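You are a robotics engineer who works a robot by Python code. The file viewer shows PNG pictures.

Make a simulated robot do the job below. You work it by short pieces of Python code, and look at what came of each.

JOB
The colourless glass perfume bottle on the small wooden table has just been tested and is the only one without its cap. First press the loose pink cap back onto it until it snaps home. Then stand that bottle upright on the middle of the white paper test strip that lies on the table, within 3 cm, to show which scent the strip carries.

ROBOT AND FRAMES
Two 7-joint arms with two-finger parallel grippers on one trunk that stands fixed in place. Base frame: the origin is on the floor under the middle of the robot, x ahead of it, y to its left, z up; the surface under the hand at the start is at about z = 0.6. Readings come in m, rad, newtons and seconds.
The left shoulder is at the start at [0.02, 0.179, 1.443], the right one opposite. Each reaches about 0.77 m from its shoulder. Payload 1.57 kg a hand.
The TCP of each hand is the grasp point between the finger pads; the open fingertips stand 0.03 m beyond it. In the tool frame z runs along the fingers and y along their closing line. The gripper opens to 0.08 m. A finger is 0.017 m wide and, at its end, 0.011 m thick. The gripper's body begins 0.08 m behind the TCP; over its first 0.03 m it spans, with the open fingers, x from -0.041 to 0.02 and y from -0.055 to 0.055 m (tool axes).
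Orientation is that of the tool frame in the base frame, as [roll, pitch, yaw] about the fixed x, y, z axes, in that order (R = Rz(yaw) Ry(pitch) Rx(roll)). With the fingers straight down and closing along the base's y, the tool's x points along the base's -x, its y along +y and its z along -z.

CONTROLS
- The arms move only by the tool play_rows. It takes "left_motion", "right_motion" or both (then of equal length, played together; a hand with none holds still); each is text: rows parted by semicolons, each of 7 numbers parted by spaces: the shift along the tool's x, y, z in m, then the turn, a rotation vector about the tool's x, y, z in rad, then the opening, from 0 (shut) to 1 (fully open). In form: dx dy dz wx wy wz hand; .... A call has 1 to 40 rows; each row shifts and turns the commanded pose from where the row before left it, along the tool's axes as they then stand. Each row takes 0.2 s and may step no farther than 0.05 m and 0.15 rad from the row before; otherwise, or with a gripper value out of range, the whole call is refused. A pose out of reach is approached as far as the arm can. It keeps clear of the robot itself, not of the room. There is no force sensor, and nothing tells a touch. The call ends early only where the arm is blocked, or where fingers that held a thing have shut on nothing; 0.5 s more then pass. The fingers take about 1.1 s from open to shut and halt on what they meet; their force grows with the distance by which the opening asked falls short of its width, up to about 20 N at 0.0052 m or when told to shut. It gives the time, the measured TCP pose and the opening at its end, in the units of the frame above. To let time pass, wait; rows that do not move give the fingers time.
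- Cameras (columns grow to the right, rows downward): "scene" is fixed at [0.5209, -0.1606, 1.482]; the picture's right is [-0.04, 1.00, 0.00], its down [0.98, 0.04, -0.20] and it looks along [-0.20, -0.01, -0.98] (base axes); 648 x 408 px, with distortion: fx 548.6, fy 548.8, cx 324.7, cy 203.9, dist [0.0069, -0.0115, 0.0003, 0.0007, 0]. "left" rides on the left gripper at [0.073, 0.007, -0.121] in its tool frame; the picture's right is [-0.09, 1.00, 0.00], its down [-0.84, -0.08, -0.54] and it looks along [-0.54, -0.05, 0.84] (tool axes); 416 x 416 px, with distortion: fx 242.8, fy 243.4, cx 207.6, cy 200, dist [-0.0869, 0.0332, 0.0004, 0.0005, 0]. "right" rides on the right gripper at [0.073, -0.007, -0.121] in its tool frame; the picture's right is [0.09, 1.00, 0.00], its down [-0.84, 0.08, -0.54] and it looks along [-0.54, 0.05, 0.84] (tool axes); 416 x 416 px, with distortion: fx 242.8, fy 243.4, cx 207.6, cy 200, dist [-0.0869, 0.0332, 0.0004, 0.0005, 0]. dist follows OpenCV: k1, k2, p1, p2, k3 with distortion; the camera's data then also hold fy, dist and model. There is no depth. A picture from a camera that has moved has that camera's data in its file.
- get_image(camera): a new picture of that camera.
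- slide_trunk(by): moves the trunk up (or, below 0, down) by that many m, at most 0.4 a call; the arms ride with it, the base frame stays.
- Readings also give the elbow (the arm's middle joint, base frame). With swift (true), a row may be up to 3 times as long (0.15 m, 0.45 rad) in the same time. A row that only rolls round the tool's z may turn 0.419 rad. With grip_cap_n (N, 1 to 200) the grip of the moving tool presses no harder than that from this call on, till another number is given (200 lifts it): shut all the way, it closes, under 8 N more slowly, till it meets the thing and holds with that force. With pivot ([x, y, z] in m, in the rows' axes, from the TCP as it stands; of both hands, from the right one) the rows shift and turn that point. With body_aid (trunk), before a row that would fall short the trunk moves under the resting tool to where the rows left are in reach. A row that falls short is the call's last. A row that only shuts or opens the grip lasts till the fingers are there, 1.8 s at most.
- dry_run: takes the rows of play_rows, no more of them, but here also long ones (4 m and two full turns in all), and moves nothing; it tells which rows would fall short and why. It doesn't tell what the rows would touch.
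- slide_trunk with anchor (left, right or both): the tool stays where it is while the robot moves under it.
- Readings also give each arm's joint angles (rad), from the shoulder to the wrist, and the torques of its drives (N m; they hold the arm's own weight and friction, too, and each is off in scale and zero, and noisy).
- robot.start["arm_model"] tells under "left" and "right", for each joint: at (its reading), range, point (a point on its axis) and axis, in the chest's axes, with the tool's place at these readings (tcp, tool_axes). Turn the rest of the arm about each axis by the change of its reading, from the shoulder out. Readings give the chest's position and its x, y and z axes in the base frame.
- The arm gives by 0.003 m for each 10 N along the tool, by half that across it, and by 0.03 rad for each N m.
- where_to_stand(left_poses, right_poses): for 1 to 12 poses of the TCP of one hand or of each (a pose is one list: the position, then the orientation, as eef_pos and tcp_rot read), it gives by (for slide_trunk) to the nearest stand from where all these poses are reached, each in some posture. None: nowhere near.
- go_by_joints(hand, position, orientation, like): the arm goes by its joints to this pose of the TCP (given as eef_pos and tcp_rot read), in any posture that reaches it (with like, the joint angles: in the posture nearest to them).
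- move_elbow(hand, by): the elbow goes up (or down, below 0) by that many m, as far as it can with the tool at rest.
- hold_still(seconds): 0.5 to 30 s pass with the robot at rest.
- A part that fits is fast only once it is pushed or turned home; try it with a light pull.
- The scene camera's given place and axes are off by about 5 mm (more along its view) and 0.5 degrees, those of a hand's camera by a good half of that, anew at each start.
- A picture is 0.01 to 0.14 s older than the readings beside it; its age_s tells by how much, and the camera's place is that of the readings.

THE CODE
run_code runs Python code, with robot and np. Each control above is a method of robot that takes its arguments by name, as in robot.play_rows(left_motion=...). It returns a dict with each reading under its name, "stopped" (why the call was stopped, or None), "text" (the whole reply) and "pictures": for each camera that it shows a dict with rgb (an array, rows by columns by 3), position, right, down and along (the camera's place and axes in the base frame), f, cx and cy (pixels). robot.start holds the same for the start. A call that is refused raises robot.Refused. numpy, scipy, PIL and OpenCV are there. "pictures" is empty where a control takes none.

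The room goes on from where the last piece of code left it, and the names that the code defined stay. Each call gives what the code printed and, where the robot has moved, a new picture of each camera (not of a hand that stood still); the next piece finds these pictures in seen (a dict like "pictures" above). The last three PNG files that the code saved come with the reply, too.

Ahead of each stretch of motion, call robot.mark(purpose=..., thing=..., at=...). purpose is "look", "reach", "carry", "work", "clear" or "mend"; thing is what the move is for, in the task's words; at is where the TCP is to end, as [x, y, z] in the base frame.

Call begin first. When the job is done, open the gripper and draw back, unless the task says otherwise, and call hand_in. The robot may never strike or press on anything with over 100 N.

Request:
begin()

```text
The code runs in /workdir/runs/start0.
time_s: 0.0
left_eef_pos: [0.2775, -0.003, 0.9179]
left_tcp_rot: [-3.14, -0.001, -3.141]
left_opening: 0.0802
left_joint angles: [0.063, -0.019, -0.637, 1.52, 0.021, -1.581, 0.637]
left_joint torques: [5.92, -3.77, 0.1, 4.94, 0.03, -0.03, 0.02]
left_elbow: [0.0634, 0.1576, 1.1561]
right_eef_pos: [0.2908, -0.2772, 0.9155]
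right_tcp_rot: [3.141, 0.0, 3.141]
right_opening: 0.0798
right_joint angles: [-0.009, 0.668, -0.412, 1.616, 0.616, -1.347, 0.358]
right_joint torques: [5.31, 5.13, 3.17, 3.55, 0.0, 0.02, -0.02]
right_elbow: [0.0476, -0.3527, 1.2062]
trunk travel left (down, up): [-0.496, 0.074]
chest position: [0.0013, 0.0006, 1.4437]
chest axes: [[1.0, 0.0, 0.0], [0.0, 1.0, 0.0], [0.0, 0.0, 1.0]]
at 0 s; pictures: scene, right, left
```

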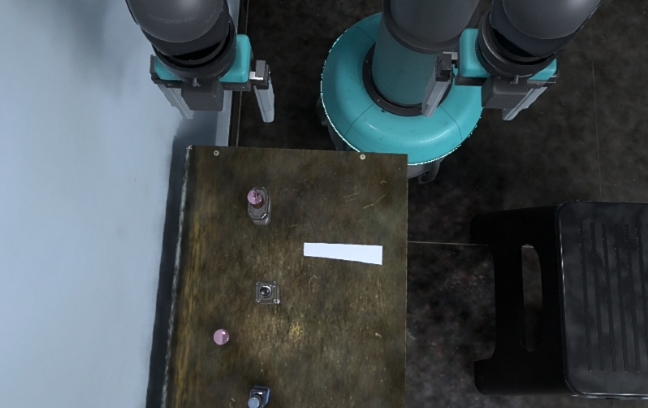

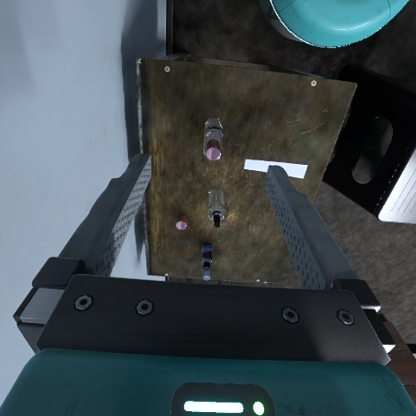

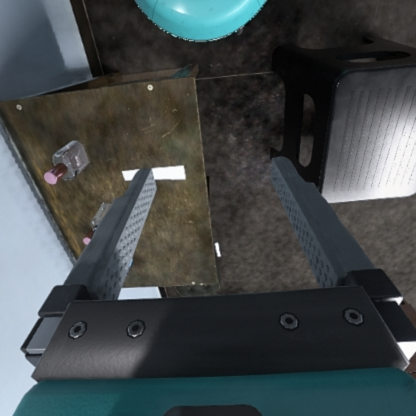

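```python
import cv2, numpy as np
from PIL import Image
S=robot.start
print(S.keys())
for k,p in S['pictures'].items():
    print(k,{a:(b if a!='rgb' else b.shape) for a,b in p.items()})
print(S['arm_model'])
def crop(p,x0,y0,x1,y1,s,name):
    im=Image.fromarray(np.asarray(p['rgb']).astype(np.uint8)).crop((x0,y0,x1,y1))
    im=im.resize((int((x1-x0)*s),int((y1-y0)*s)),Image.BICUBIC); im.save(name); return im
P0=S['pictures']
crop(P0['scene'],180,160,420,408,4,'a.png')
crop(P0['right'],150,100,330,290,5,'b.png')
crop(P0['left'],20,120,220,270,5,'c.png')
```

```text
dict_keys(['stopped', 'text', 'time_s', 'left_eef_pos', 'left_tcp_rot', 'left_opening', 'left_joint angles', 'left_joint torques', 'left_elbow', 'right_eef_pos', 'right_tcp_rot', 'right_opening', 'right_joint angles', 'right_joint torques', 'right_elbow', 'trunk travel left (down, up)', 'chest position', 'chest axes', 'pictures', 'arm_model'])
scene {'position': array([ 0.5209, -0.1606,  1.482 ]), 'right': array([-0.0444,  0.999 ,  0.    ]), 'down': array([ 0.9782,  0.0434, -0.2033]), 'along': array([-0.2031, -0.009 , -0.9791]), 'f': 548.6, 'cx': 324.7, 'cy': 203.9, 'fy': 548.8, 'dist': array([ 0.0069, -0.0115,  0.0003,  0.0007,  0.    ]), 'model': 'radial', 'age_s': 0.093, 'rgb': (408, 648, 3)}
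right {'position': array([ 0.2167, -0.2843,  1.036 ]), 'right': array([-0.0938,  0.9956, -0.001 ]), 'down': array([0.8377, 0.0795, 0.5403]), 'along': array([ 0.538 ,  0.0498, -0.8415]), 'f': 242.8, 'cx': 207.6, 'cy': 200.0, 'fy': 243.4, 'dist': array([-0.0869,  0.0332,  0.0004,  0.0005,  0.    ]), 'model': 'radial', 'age_s': 0.018, 'rgb': (416, 416, 3)}
left {'position': array([0.2043, 0.0036, 1.04  ]), 'right': array([ 0.0926,  0.9957, -0.0015]), 'down': array([ 0.8369, -0.077 ,  0.5419]), 'along': array([ 0.5395, -0.0514, -0.8405]), 'f': 242.8, 'cx': 207.6, 'cy': 200.0, 'fy': 243.4, 'dist': array([-0.0869,  0.0332,  0.0004,  0.0005,  0.    ]), 'model': 'radial', 'age_s': 0.032, 'rgb': (416, 416, 3)}
{'left': {'at': [0.06231, -0.01955, -0.63757, 1.52018, 0.02182, -1.58197, 0.63757], 'range': [[-1.15192, 2.96706], [-0.40143, 2.56563], [-2.56563, 2.56563], [0.03491, 2.51327], [-2.86234, 2.86234], [-2.00713, 2.00713], [-3.00197, 3.00197]], 'point': [[0.02, 0.1132, 0.0], [0.02, 0.1792, 0.0], [0.0254, 0.1775, -0.0872], [0.0608, 0.1567, -0.2888], [0.1305, 0.1058, -0.3162], [0.2774, -0.0031, -0.3141], [0.2774, -0.0031, -0.3691]], 'axis': [[0.0, -1.0, 0.0], [0.9981, 0.0, 0.0623], [-0.0623, 0.0196, 0.9979], [-0.5951, -0.8034, -0.0214], [-0.8034, 0.5954, -0.0112], [-0.5954, -0.8034, 0.0004], [0.0003, 0.0003, 1.0]], 'slides': [False, False, False, False, False, False, False], 'tcp': [0.2773, -0.0031, -0.5241], 'tool_axes': [[-1.0, 0.0002, 0.0003], [0.0002, 1.0, -0.0003], [-0.0003, -0.0003, -1.0]]}, 'right': {'at': [-0.00925, 0.66881, -0.41277, 1.61548, 0.61645, -1.34722, 0.35744], 'range': [[-1.15192, 2.96706], [-0.40143, 2.56563], [-2.56563, 2.56563], [0.03491, 2.51327], [-2.86234, 2.86234], [-2.00713, 2.00713], [-3.00197, 3.00197]], 'point': [[0.02, -0.1132, 0.0], [0.02, -0.1792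, 0.0], [0.0194, -0.2334, -0.0685], [0.0437, -0.3509, -0.2357], [0.1232, -0.3386, -0.2773], [0.2901, -0.2761, -0.3179], [0.2901, -0.2761, -0.3729]], 'axis': [[0.0, -1.0, 0.0], [-1.0, 0.0, 0.0093], [-0.0073, -0.6201, -0.7845], [0.4063, -0.7187, 0.5642], [0.9131, 0.342, -0.2219], [0.3509, -0.9364, 0.0007], [0.0, -0.0008, -1.0]], 'slides': [False, False, False, False, False, False, False], 'tcp': [0.2901, -0.2762, -0.5279], 'tool_axes': [[-1.0, -0.001, 0.0], [-0.001, 1.0, -0.0008], [0.0, -0.0008, -1.0]]}}
at 0 s; pictures: a.png, b.png, c.png
```

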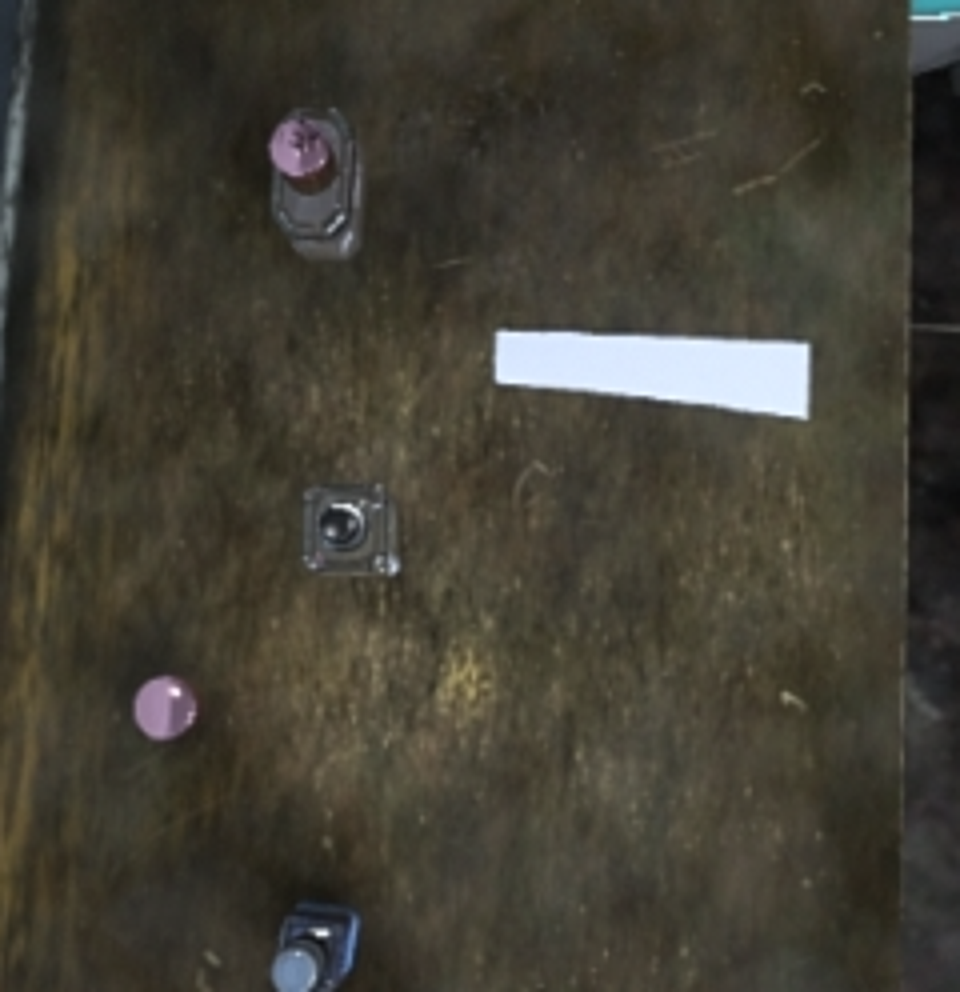

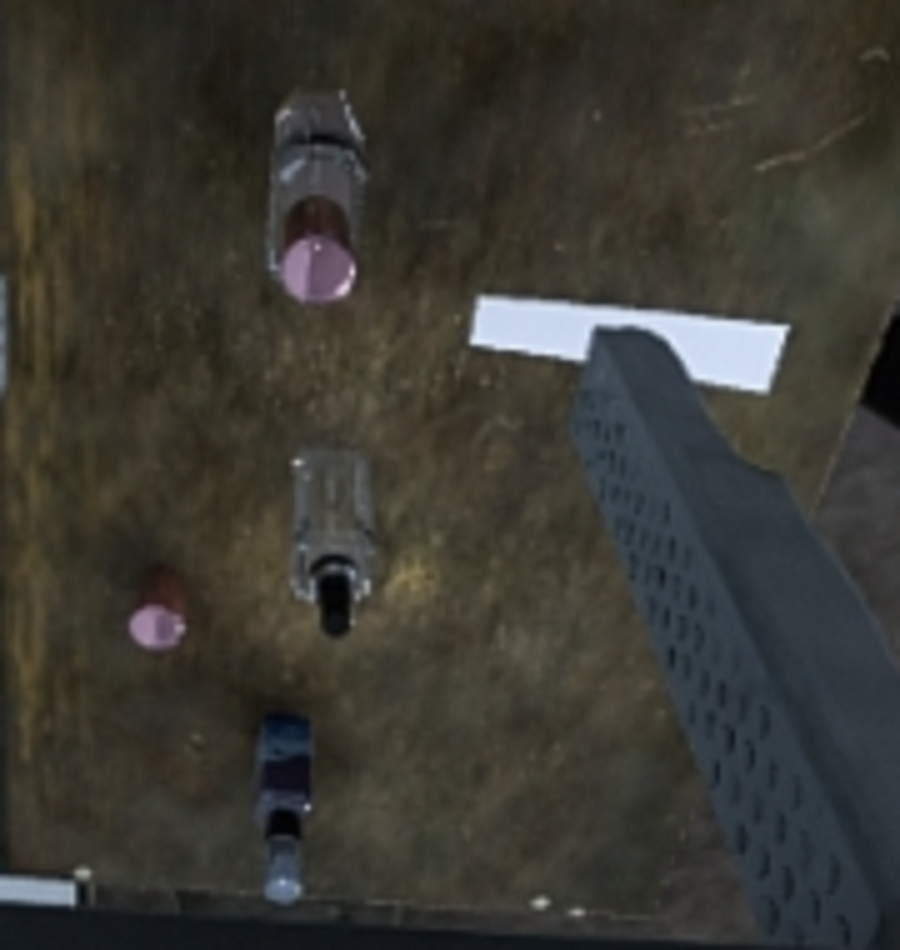

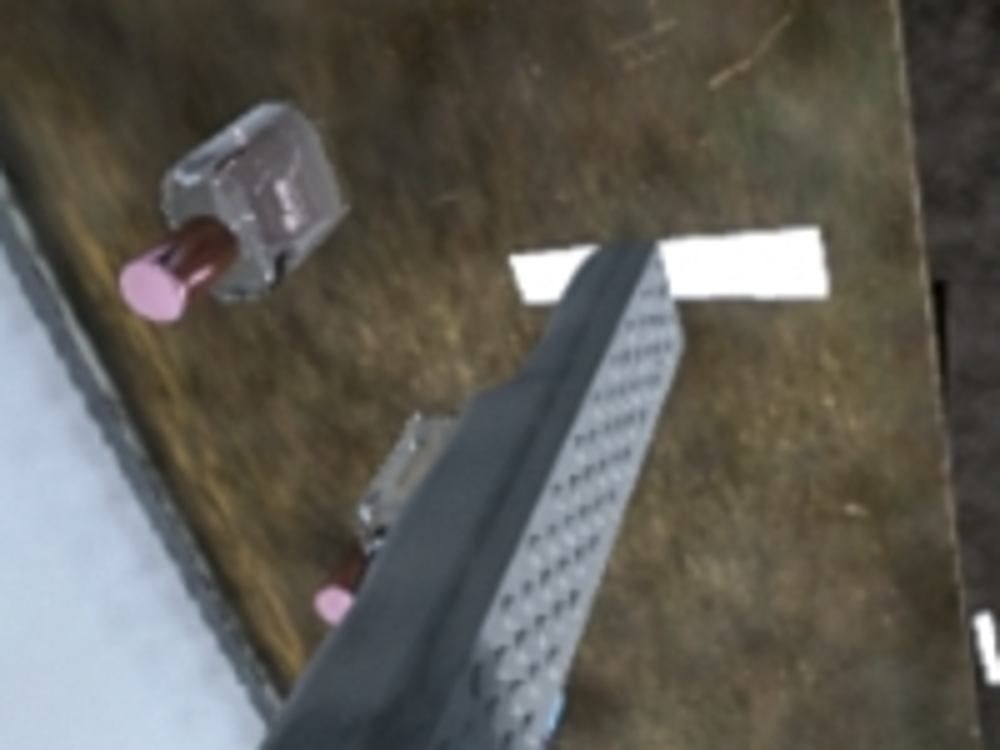

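```python
from scipy.spatial.transform import Rotation as Rot
def Kof(p): return np.array([[p['f'],0,p['cx']],[0,p['fy'],p['cy']],[0,0,1.]])
def Rof(p): return np.array([p['right'],p['down'],p['along']]).T
def ray(p,u,v):
    n=cv2.undistortPointsIter(np.array([[[u,v]]],float),Kof(p),np.array(p['dist'],float),None,None,(3,50,1e-9))[0,0]
    d=Rof(p)@np.array([n[0],n[1],1]); return np.array(p['position'],float),d/np.linalg.norm(d)
def proj(p,X):
    X=np.atleast_2d(np.array(X,float)); c=(np.linalg.inv(Rof(p))@(X-p['position']).T).T
    return cv2.projectPoints(c,np.zeros(3),np.zeros(3),Kof(p),np.array(p['dist'],float))[0][:,0]
def onz(p,u,v,z):
    o,d=ray(p,u,v); return o+d*(z-o[2])/d[2]
def tri(obs):
    A=np.zeros((3,3));b=np.zeros(3);rs=[]
    for p,u,v in obs:
        o,d=ray(p,u,v);M=np.eye(3)-np.outer(d,d);A+=M;b+=M@o;rs.append((o,M))
    X=np.linalg.solve(A,b); return X.round(4),[round(float(np.linalg.norm(M@(X-o))),4) for o,M in rs]
s=lambda x,y:(P0['scene'],180+x/4-.5,160+y/4-.5)
r=lambda x,y:(P0['right'],150+x/5-.5,100+y/5-.5)
l=lambda x,y:(P0['left'],20+x/5-.5,120+y/5-.5)
print('strip',tri([s(497,330),r(479,295),l(510,255)]),tri([s(495,382),r(470,345),l(524,304)]),tri([s(809,343),r(791,325),l(820,227)]),tri([s(807,419),r(770,393),l(829,297)]))
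print('cap top',tri([s(165,708),r(157,627),l(334,604)]))
print('other cap top',tri([s(298,149),r(318,268),l(152,291)]))
print('nozzle top',tri([s(339,524),r(336,622)]))
print('blue top',tri([s(295,971),r(284,888)]))
```

```text
strip (array([ 0.401 , -0.1957,  0.5911]), [0.0045, 0.0042, 0.0034]) (array([ 0.4226, -0.1955,  0.5925]), [0.0043, 0.0043, 0.0039]) (array([ 0.4005, -0.0674,  0.5921]), [0.0054, 0.004, 0.0044]) (array([ 0.4313, -0.0676,  0.5935]), [0.0054, 0.0046, 0.0043])
cap top (array([ 0.5547, -0.3148,  0.6226]), [0.0029, 0.0047, 0.0025])
other cap top (array([ 0.3524, -0.2673,  0.7018]), [0.0039, 0.0047, 0.0027])
nozzle top (array([ 0.4859, -0.2456,  0.693 ]), [0.0027, 0.0027])
blue top (array([ 0.6379, -0.2508,  0.6874]), [0.003, 0.003])
at 0 s; pictures: none, as the robot has not moved
```

```python
crop(P0['scene'],100,0,420,200,3,'a.png')
crop(P0['right'],80,0,380,300,3,'b.png')
def Rtool(tilt,yaw=0):
    # tilt: fingers lean forward; yaw about base z
    R0=np.array([[-1,0,0],[0,1,0],[0,0,-1.]])
    return Rot.from_euler('z',yaw,degrees=True).as_matrix()@Rot.from_euler('y',-tilt,degrees=True).as_matrix()@R0
def pose(p,R): return [float(a) for a in list(p)+list(Rot.from_matrix(R).as_euler('xyz'))]
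print(Rtool(30))
for t in (0,10,20,30,40):
    R=Rtool(t,0)
    try:
        o=robot.where_to_stand(right_poses=[pose([.555,-.315,.63],R),pose([.555,-.315,.75],R),pose([.486,-.246,.75],R),pose([.486,-.246,.68],R),pose([.414,-.13,.68],R)])
        print(t,o['text'])
    except Exception as e: print(t,e)
```

```text
[[-0.8660254  0.         0.5      ]
 [ 0.         1.         0.       ]
 [-0.5        0.        -0.8660254]]
0 by: None
10 by: None
20 by: -0.4
30 by: -0.4
40 by: -0.4
at 0 s; pictures: scene, a.png, b.png
```

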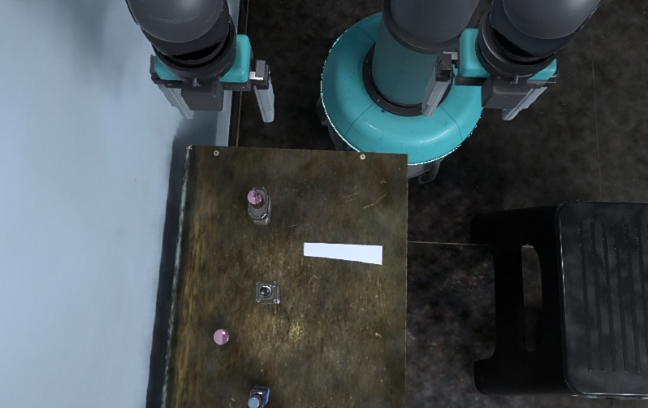

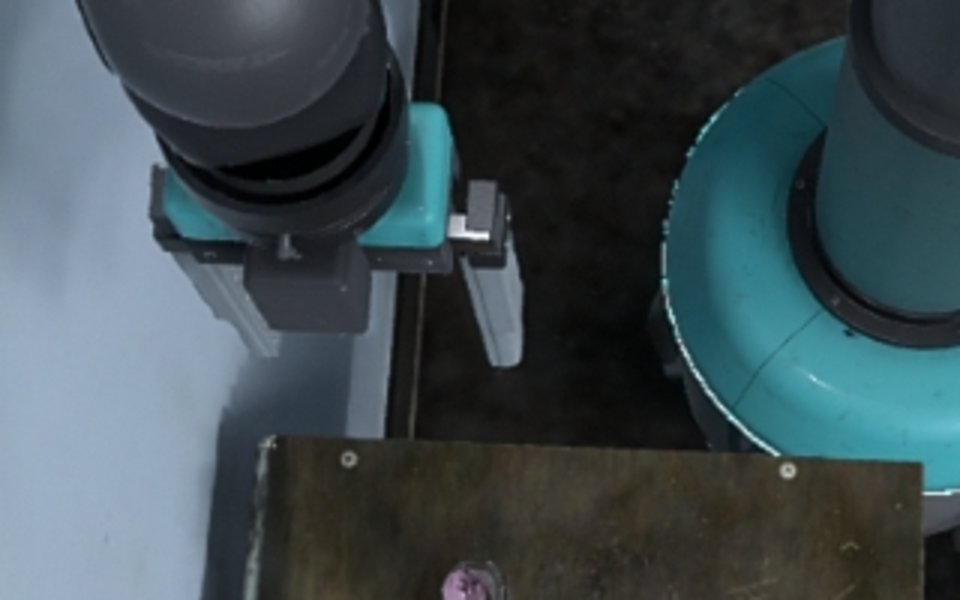

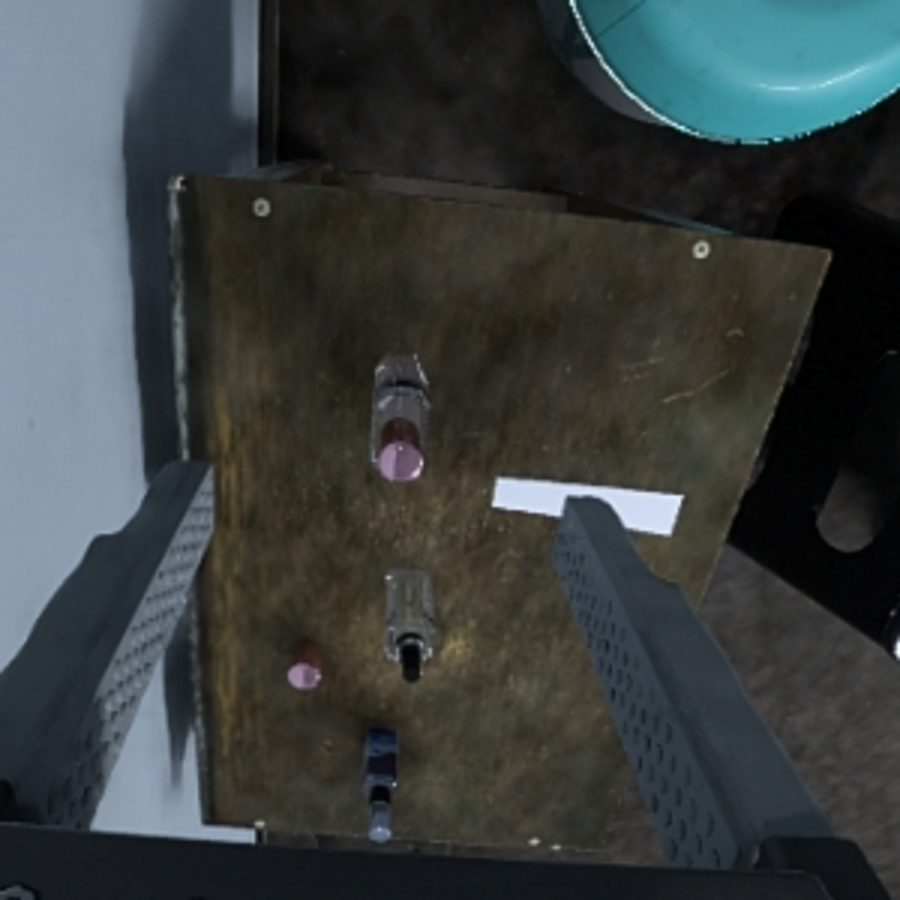

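```python
s3=lambda x,y:(P0['scene'],100+x/3-.5,y/3-.5)
r3=lambda x,y:(P0['right'],80+x/3-.5,y/3-.5)
for z in (0,0.05,0.1):
    print(z,'wall',onz(*s3(418,0),z).round(3),onz(*s3(386,435),z).round(3),onz(*r3(261,0),z).round(3),onz(*r3(258,165),z).round(3), onz(P0['left'],69,0,z).round(3),onz(P0['left'],92,77,z).round(3))
print('skirt',onz(*s3(446,0),0).round(3),onz(*s3(413,435),0).round(3),onz(*r3(277,160),0).round(3))
print('screws',tri([s3(349,459),r3(262,207),(P0['left'],19,107)]),tri([s3(787,470),r3(701,249),(P0['left'],150,87)]))
print('corners',tri([s3(260,436),r3(170,177)]),tri([s3(922,463),r3(832,253),(P0['left'],195,78)]),onz(*r3(203,824),.595))
o=robot.dry_run(right_motion="-0.1 0 0 0 0 0 1"); print(o['text'], o.keys())
```

```text
0 wall [-0.398 -0.458  0.   ] [ 0.055 -0.454  0.   ] [ 0.082 -0.44   0.   ] [ 0.25  -0.441  0.   ] [ 0.009 -0.462  0.   ] [ 0.254 -0.462  0.   ]
0.05 wall [-0.367 -0.448  0.05 ] [ 0.07  -0.444  0.05 ] [ 0.088 -0.432  0.05 ] [ 0.249 -0.433  0.05 ] [ 0.018 -0.44   0.05 ] [ 0.252 -0.44   0.05 ]
0.1 wall [-0.336 -0.438  0.1  ] [ 0.086 -0.434  0.1  ] [ 0.095 -0.425  0.1  ] [ 0.247 -0.426  0.1  ] [ 0.028 -0.417  0.1  ] [ 0.25  -0.417  0.1  ]
skirt [-0.4   -0.431  0.   ] [ 0.053 -0.429  0.   ] [ 0.243 -0.417  0.   ]
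screws (array([ 0.2551, -0.3529,  0.5894]), [0.0041, 0.0049, 0.0032]) (array([ 0.2506, -0.1043,  0.5914]), [0.0055, 0.0039, 0.0039])
corners (array([ 0.2414, -0.4063,  0.5813]), [0.0044, 0.0044]) (array([ 0.2436, -0.0273,  0.5917]), [0.0067, 0.0036, 0.0058]) [ 0.75298761 -0.39990212  0.595     ]
every row is in reach dict_keys(['stopped', 'text', 'every row is in reach', 'pictures'])
at 0 s; pictures: scene
```

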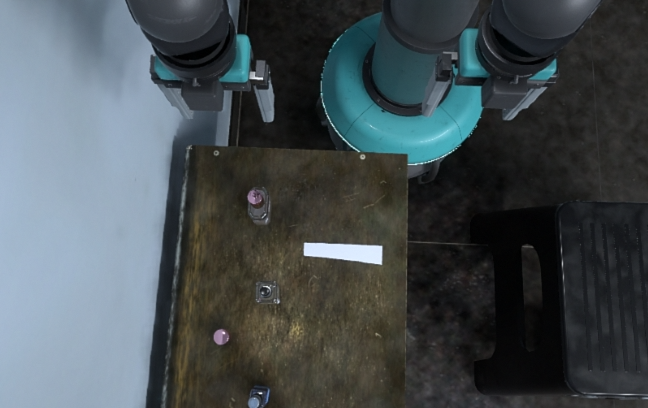

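```python
AM=S['arm_model']
def fk(q,h='right'):
    m=AM[h];R=np.eye(3);t=np.zeros(3);pts=[];axs=[]
    for i in range(7):
        p=np.array(m['point'][i]);a=np.array(m['axis'][i]);a=a/np.linalg.norm(a)
        pts.append(R@p+t);axs.append(R@a)
        Ri=Rot.from_rotvec(a*(q[i]-m['at'][i])).as_matrix()
        t=t+R@(p-Ri@p);R=R@Ri
    return R@np.array(m['tcp'])+t,R@np.array(m['tool_axes']).T,np.array(pts),np.array(axs)
def ik(q,p,R,h='right'):
    q=np.array(q,float)
    for _ in range(60):
        x,Rx,pts,axs=fk(q,h)
        e=np.r_[p-x,Rot.from_matrix(R@Rx.T).as_rotvec()]
        if np.linalg.norm(e)<1e-5:break
        J=np.vstack([np.cross(axs,x-pts).T,axs.T])
        q+=J.T@np.linalg.solve(J@J.T+1e-4*np.eye(6),e)
    return q,np.linalg.norm(e)
def sim(q,way):
    for (p0,t0,y0,c0),(p1,t1,y1,c1) in zip(way[:-1],way[1:]):
        ym=0
        for a in np.linspace(0,1,21):
            p=np.array(p0)*(1-a)+np.array(p1)*a;c=c0*(1-a)+c1*a
            q,e=ik(q,p-[0,0,c],Rtool(t0*(1-a)+t1*a,y0*(1-a)+y1*a))
            el=fk(q)[2][3]+[0,0,c];ym=min(ym,el[1])
        print(p1,t1,y1,round(c1,3),'q',q.round(2),'el',el.round(3),'ymin',round(ym,3),'err',round(e,4))
q0=S['right_joint angles'];c=1.4435
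for T in (22,27):
  sim(q0,[([.29,-.277,.9155],0,0,c),([.51,-.30,.9155],T,0,c),([.51,-.30,.76],T,0,c-.155),([.51,-.30,.76],T,0,c-.38),([.55,-.315,.625],T,0,c-.38),([.55,-.315,.73],T,0,c-.38),([.48,-.246,.74],T,0,c-.38),([.48,-.246,.69],T,0,c-.38),([.41,-.13,.69],T,0,c-.38)])
  print()
```

```text
[0.51, -0.3, 0.9155] 22 0 1.444 q [ 0.56  0.39 -0.44  0.73  0.6  -0.83 -0.03] el [ 0.188 -0.279  1.226] ymin -0.351 err 0.0
[0.51, -0.3, 0.76] 22 0 1.288 q [ 0.57  0.39 -0.44  0.73  0.6  -0.83 -0.03] el [ 0.188 -0.279  1.071] ymin -0.279 err 0.0
[0.51, -0.3, 0.76] 22 0 1.063 q [ 0.6   0.65 -0.35  1.54  0.68 -1.54  0.25] el [ 0.175 -0.349  0.883] ymin -0.349 err 0.0
[0.55, -0.315, 0.625] 22 0 1.063 q [ 0.68  0.46 -0.43  0.88  0.62 -1.07  0.  ] el [ 0.207 -0.299  0.873] ymin -0.349 err 0.0
[0.55, -0.315, 0.73] 22 0 1.063 q [ 0.71  0.57 -0.39  1.22  0.65 -1.39  0.12] el [ 0.203 -0.328  0.891] ymin -0.328 err 0.0
[0.48, -0.246, 0.74] 22 0 1.063 q [ 0.49  0.61 -0.39  1.72  0.6  -1.58  0.4 ] el [ 0.158 -0.337  0.859] ymin -0.337 err 0.0
[0.48, -0.246, 0.69] 22 0 1.063 q [ 0.43  0.58 -0.41  1.63  0.55 -1.44  0.38] el [ 0.147 -0.329  0.847] ymin -0.337 err 0.0
[0.41, -0.13, 0.69] 22 0 1.063 q [ 0.31  0.44 -0.57  1.95  0.32 -1.63  0.66] el [ 0.124 -0.289  0.813] ymin -0.329 err 0.0

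[0.51, -0.3, 0.9155] 27 0 1.444 q [ 0.49  0.42 -0.43  0.83  0.58 -0.75  0.01] el [ 0.17  -0.286  1.216] ymin -0.351 err 0.0
[0.51, -0.3, 0.76] 27 0 1.288 q [ 0.49  0.42 -0.43  0.83  0.58 -0.75  0.01] el [ 0.17  -0.286  1.061] ymin -0.286 err 0.0
[0.51, -0.3, 0.76] 27 0 1.063 q [ 0.53  0.68 -0.32  1.61  0.66 -1.46  0.28] el [ 0.16  -0.355  0.876] ymin -0.355 err 0.0
[0.55, -0.315, 0.625] 27 0 1.063 q [ 0.6   0.49 -0.41  0.99  0.61 -1.    0.04] el [ 0.189 -0.307  0.862] ymin -0.355 err 0.0
[0.55, -0.315, 0.73] 27 0 1.063 q [ 0.64  0.6  -0.37  1.31  0.64 -1.32  0.15] el [ 0.187 -0.336  0.882] ymin -0.336 err 0.0
[0.48, -0.246, 0.74] 27 0 1.063 q [ 0.42  0.63 -0.37  1.79  0.56 -1.49  0.42] el [ 0.143 -0.342  0.854] ymin -0.342 err 0.0
[0.48, -0.246, 0.69] 27 0 1.063 q [ 0.36  0.6  -0.4   1.69  0.51 -1.35  0.4 ] el [ 0.132 -0.334  0.842] ymin -0.342 err 0.0
[0.41, -0.13, 0.69] 27 0 1.063 q [ 0.24  0.44 -0.57  1.99  0.24 -1.55  0.67] el [ 0.108 -0.29   0.808] ymin -0.334 err 0.0
at 0 s; pictures: none, as the robot has not moved
```

```python
def Rrpy(e): return Rot.from_euler('xyz',e).as_matrix()
cmd={'right':[np.array([.2903,-.2765,.9155]),Rtool(0),1.0],'left':[np.array([.2774,-.003,.9185]),Rtool(0),1.0]}
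def rows_from(h,ps,Rs,gs):
    p,R,_=cmd[h];out=[]
    for p1,R1,g in zip(ps,Rs,gs):
        d=R.T@(np.array(p1)-p);w=Rot.from_matrix(R.T@R1).as_rotvec()
        out.append(' '.join('%.5f'%a for a in list(d)+list(w))+' %.4f'%g);p,R=np.array(p1),R1
    return '; '.join(out),[p,R,gs[-1]]
def line(h,p1,R1=None,g1=None,n=8):
    p0,R0,g0=cmd[h];R1=R0 if R1 is None else R1;g1=g0 if g1 is None else g1
    a=(1-np.cos(np.pi*np.arange(1,n+1)/n))/2
    w=Rot.from_matrix(R0.T@R1).as_rotvec()
    return rows_from(h,[p0+(np.array(p1)-p0)*t for t in a],[R0@Rot.from_rotvec(w*t).as_matrix() for t in a],[g0+(g1-g0)*t for t in a])
LOG=[]
def show(o):
    LOG.append(o)
    print('stopped',o['stopped'],'t',o['time_s'])
    for k in ('right_eef_pos','right_tcp_rot','right_opening','right_elbow','right_joint angles','right_joint torques','left_eef_pos','chest position'): print(' ',k,o.get(k))
def play(right=None,left=None,**kw):
    a={}
    if right:a['right_motion']=right[0]
    if left:a['left_motion']=left[0]
    o=robot.play_rows(**a,**kw)
    if right:cmd['right']=right[1]
    if left:cmd['left']=left[1]
    show(o);return o
RT=Rtool(22)
robot.mark(purpose='reach',thing='loose pink cap',at=[.51,-.305,.76])
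o=play(right=line('right',[.51,-.305,.9155],RT,0.65,9),left=line('left',[.2774,.10,.9185],n=9))
V={'0':P0['right']}
V['1']=robot.get_image(camera='right')['pictures']['right']
```

```text
stopped None t 2.2
  right_eef_pos [0.5098, -0.3039, 0.9151]
  right_tcp_rot [-3.139, 0.383, -3.135]
  right_opening 0.0522
  right_elbow [0.1895, -0.2837, 1.2252]
  right_joint angles [0.564, 0.396, -0.433, 0.728, 0.604, -0.829, -0.045]
  right_joint torques [10.98, 3.33, 1.99, 3.96, -0.06, 0.36, 0.02]
  left_eef_pos [0.2764, 0.0986, 0.9195]
  chest position [0.0013, 0.0006, 1.4437]
at 2 s; pictures: scene, right, left
```

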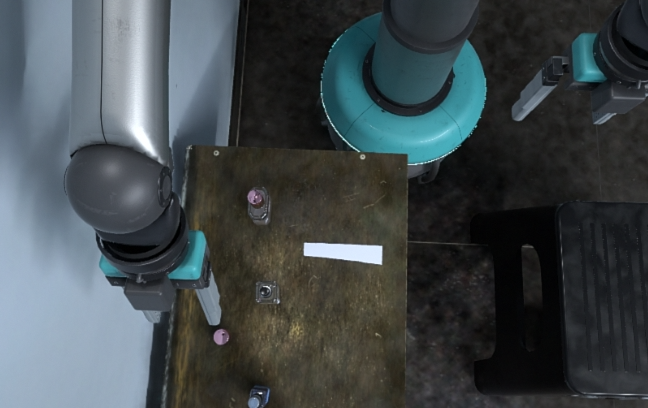

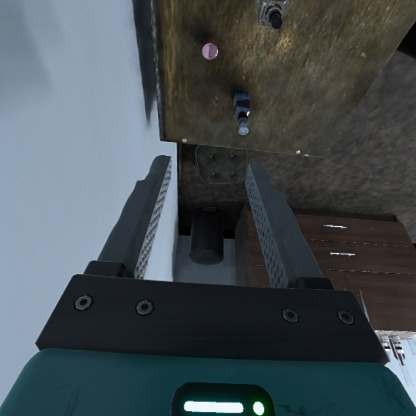

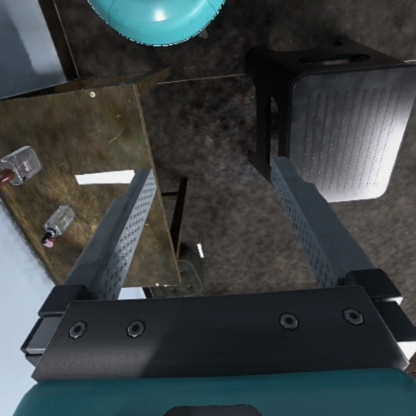

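```python
P1=dict(seen)
print(tri([(P1['scene'],561,205),(P1['left'],291,73),(P0['left'],340,71)]))
print(tri([(P1['scene'],571,397),(P1['left'],284,196),(P0['left'],324,200)]))
print(onz(P1['scene'],472,217,0),onz(P1['scene'],475,388,0))
crop(P1['left'],0,140,160,280,6,'a.png')
crop(P1['right'],170,0,330,150,6,'b.png')
```

```text
(array([0.2757, 0.3044, 0.4065]), [0.0042, 0.0056, 0.0077])
(array([0.6422, 0.319 , 0.392 ]), [0.0091, 0.0135, 0.0183])
[0.23216468 0.23099887 0.        ] [0.67992621 0.23381959 0.        ]
at 2 s; pictures: a.png, b.png
```

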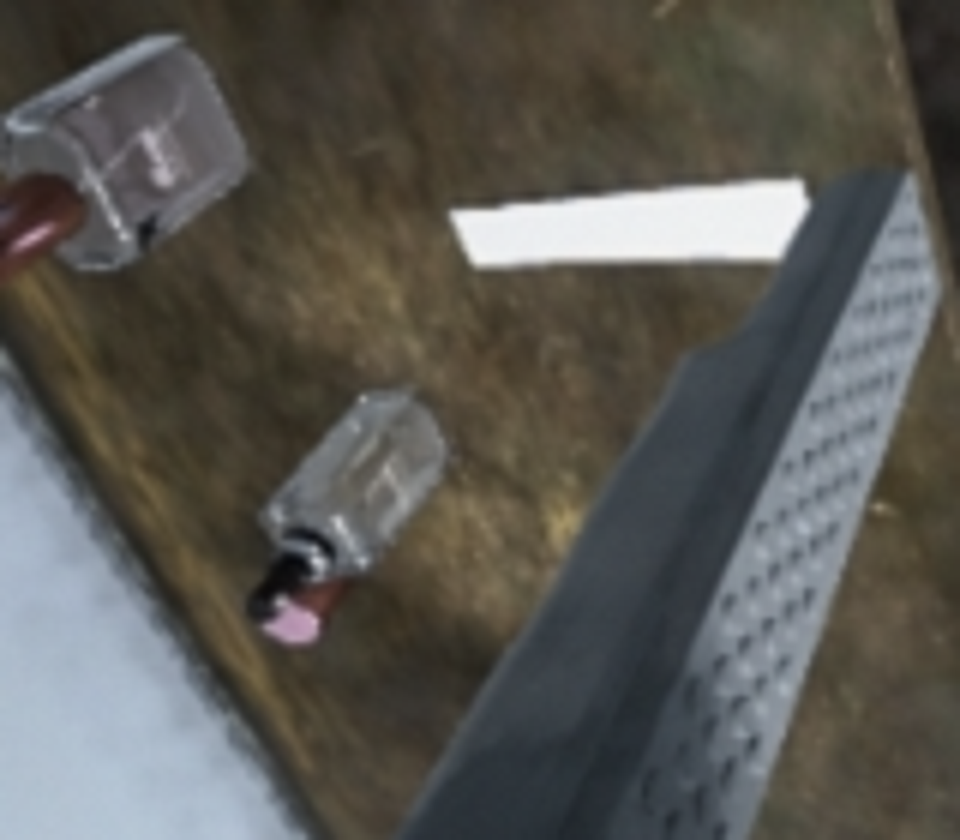

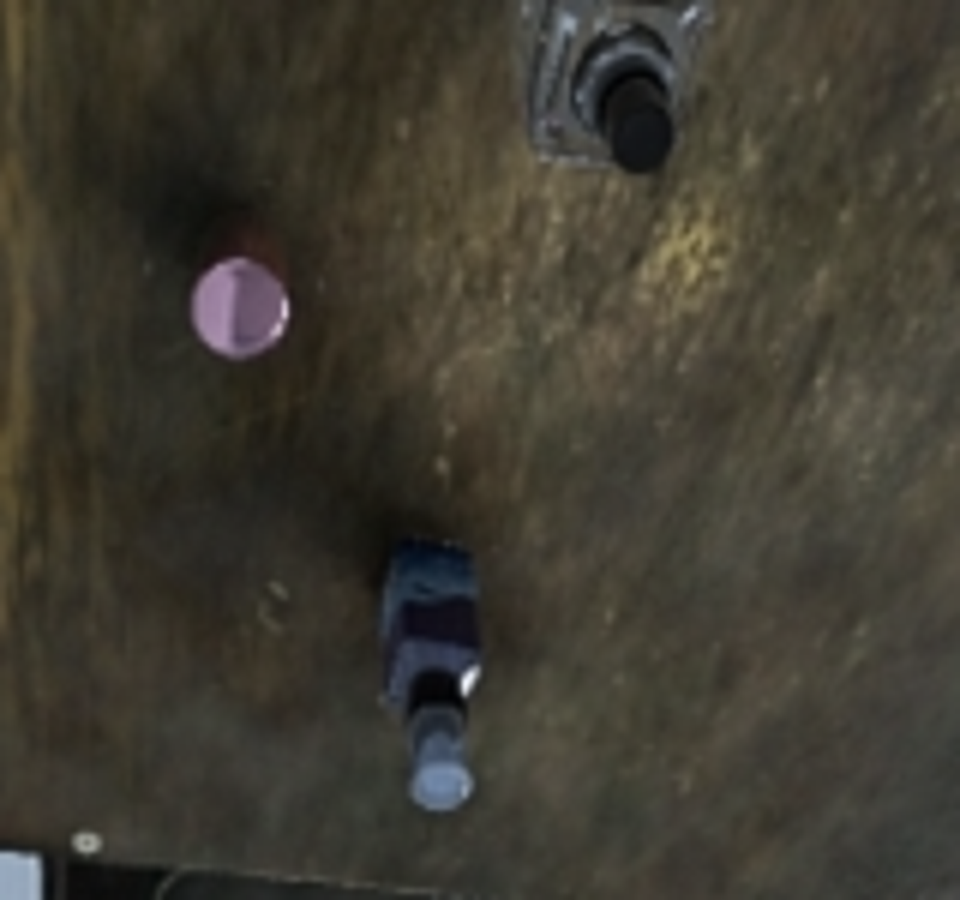

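```python
robot.mark(purpose='reach',thing='loose pink cap',at=[.51,-.305,.7405])
o=robot.slide_trunk(by=-0.175);show(o)
P2={c:robot.get_image(camera=c)['pictures'][c] for c in ('scene','right','left')}
o=robot.slide_trunk(by=-0.19,anchor='right');show(o)
crop(P2['left'],0,100,200,416,3,'a.png')
```

```text
stopped None t 5.5
  right_eef_pos [0.5107, -0.3051, 0.741]
  right_tcp_rot [-3.137, 0.387, -3.138]
  right_opening 0.0522
  right_elbow [0.1877, -0.2845, 1.0535]
  right_joint angles [0.567, 0.401, -0.447, 0.731, 0.611, -0.827, -0.037]
  right_joint torques [11.26, 3.13, 2.13, 3.57, 0.03, 0.33, -0.03]
  left_eef_pos [0.2786, 0.1006, 0.7442]
  chest position [0.0006, -0.0001, 1.2675]
stopped None t 9.0
  right_eef_pos [0.5105, -0.3048, 0.7426]
  right_tcp_rot [-3.137, 0.387, -3.14]
  right_opening 0.0522
  right_elbow [0.1672, -0.3462, 0.8891]
  right_joint angles [0.553, 0.646, -0.358, 1.477, 0.665, -1.447, 0.222]
  right_joint torques [10.93, 4.74, 3.77, 3.35, -0.11, 0.42, -0.03]
  left_eef_pos [0.2775, 0.1002, 0.554]
  chest position [-0.0009, -0.0001, 1.0779]
at 9 s; pictures: scene, right, left, a.png
```

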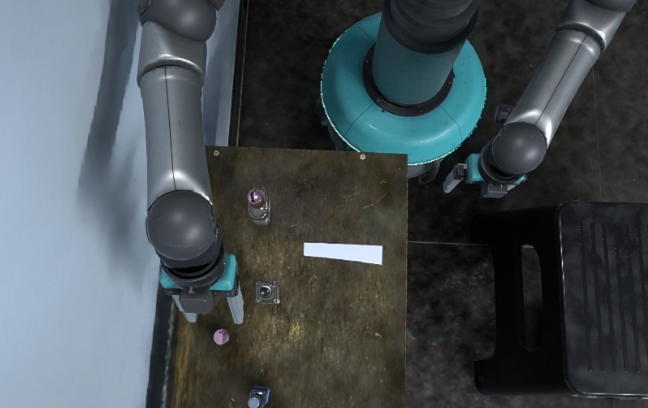

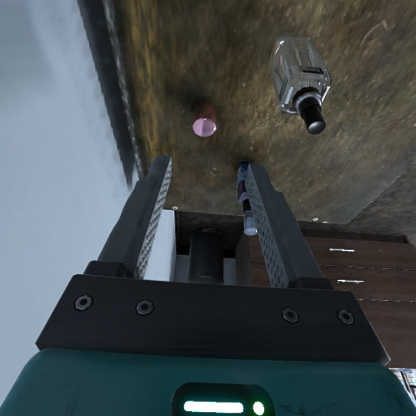

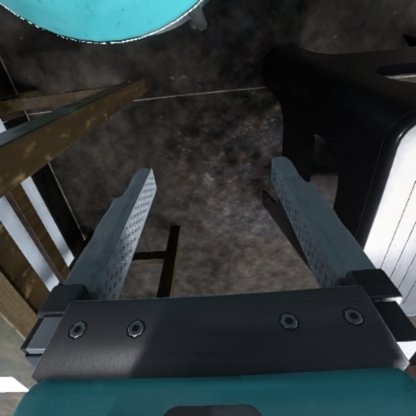

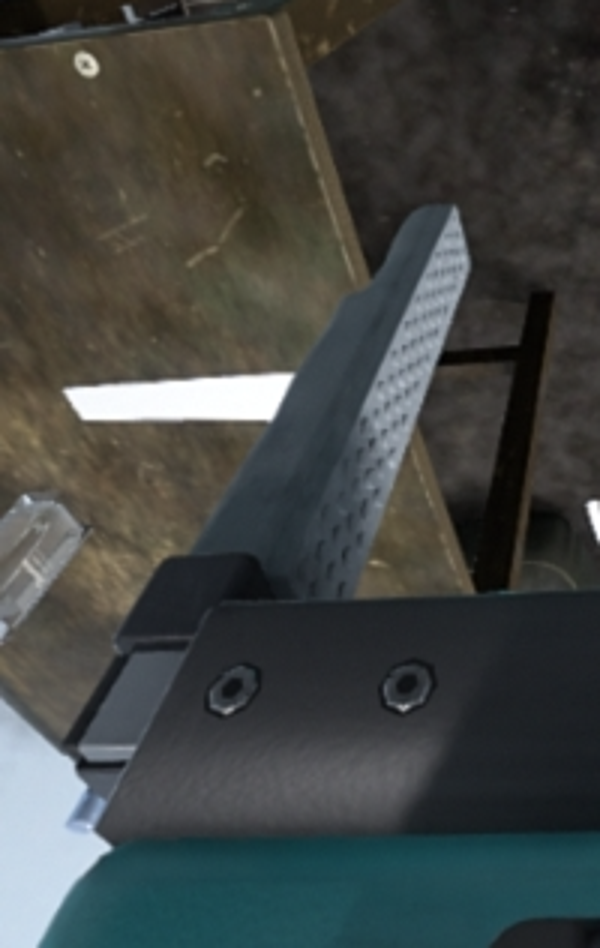

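```python
P3=dict(seen)
def bright(p,x0,y0,x1,y1,s,name,g=0.65):
    a=(255*(np.asarray(p['rgb'])/255.)**g).astype(np.uint8)
    im=Image.fromarray(a).crop((x0,y0,x1,y1)).resize((int((x1-x0)*s),int((y1-y0)*s)),Image.BICUBIC)
    if name: im.save(name)
    return im
bright(P3['right'],180,25,345,150,7,'a.png')
res=0.001;X0,Y0=0.23,-0.42;NX,NY=540,410
def ortho(p,z):
    xs,ys=np.meshgrid(X0+res*np.arange(NX),Y0+res*np.arange(NY),indexing='ij')
    X=np.c_[xs.ravel(),ys.ravel(),np.full(xs.size,z)]
    uv=proj(p,X).reshape(NX,NY,2).astype(np.float32)
    c=(X-p['position'])@Rof(p); bad=((c[:,2]<0.01)|(np.hypot(c[:,0],c[:,1])>1.5*c[:,2])).reshape(NX,NY)
    uv[bad]=-10
    return cv2.remap(np.asarray(p['rgb']).astype(np.uint8),uv[...,0],uv[...,1],cv2.INTER_CUBIC)
views=[('scene',P0['scene']),('right',P0['right']),('right',P1['right']),('right',P2['right']),('right',P3['right']),('left',P0['left']),('left',P1['left']),('left',P2['left'])]
Os=[ortho(p,.595) for _,p in views]
Image.fromarray(np.vstack([np.hstack(Os[:4]),np.hstack(Os[4:])])).save('b.png')
```

```text
at 9 s; pictures: a.png, b.png
```

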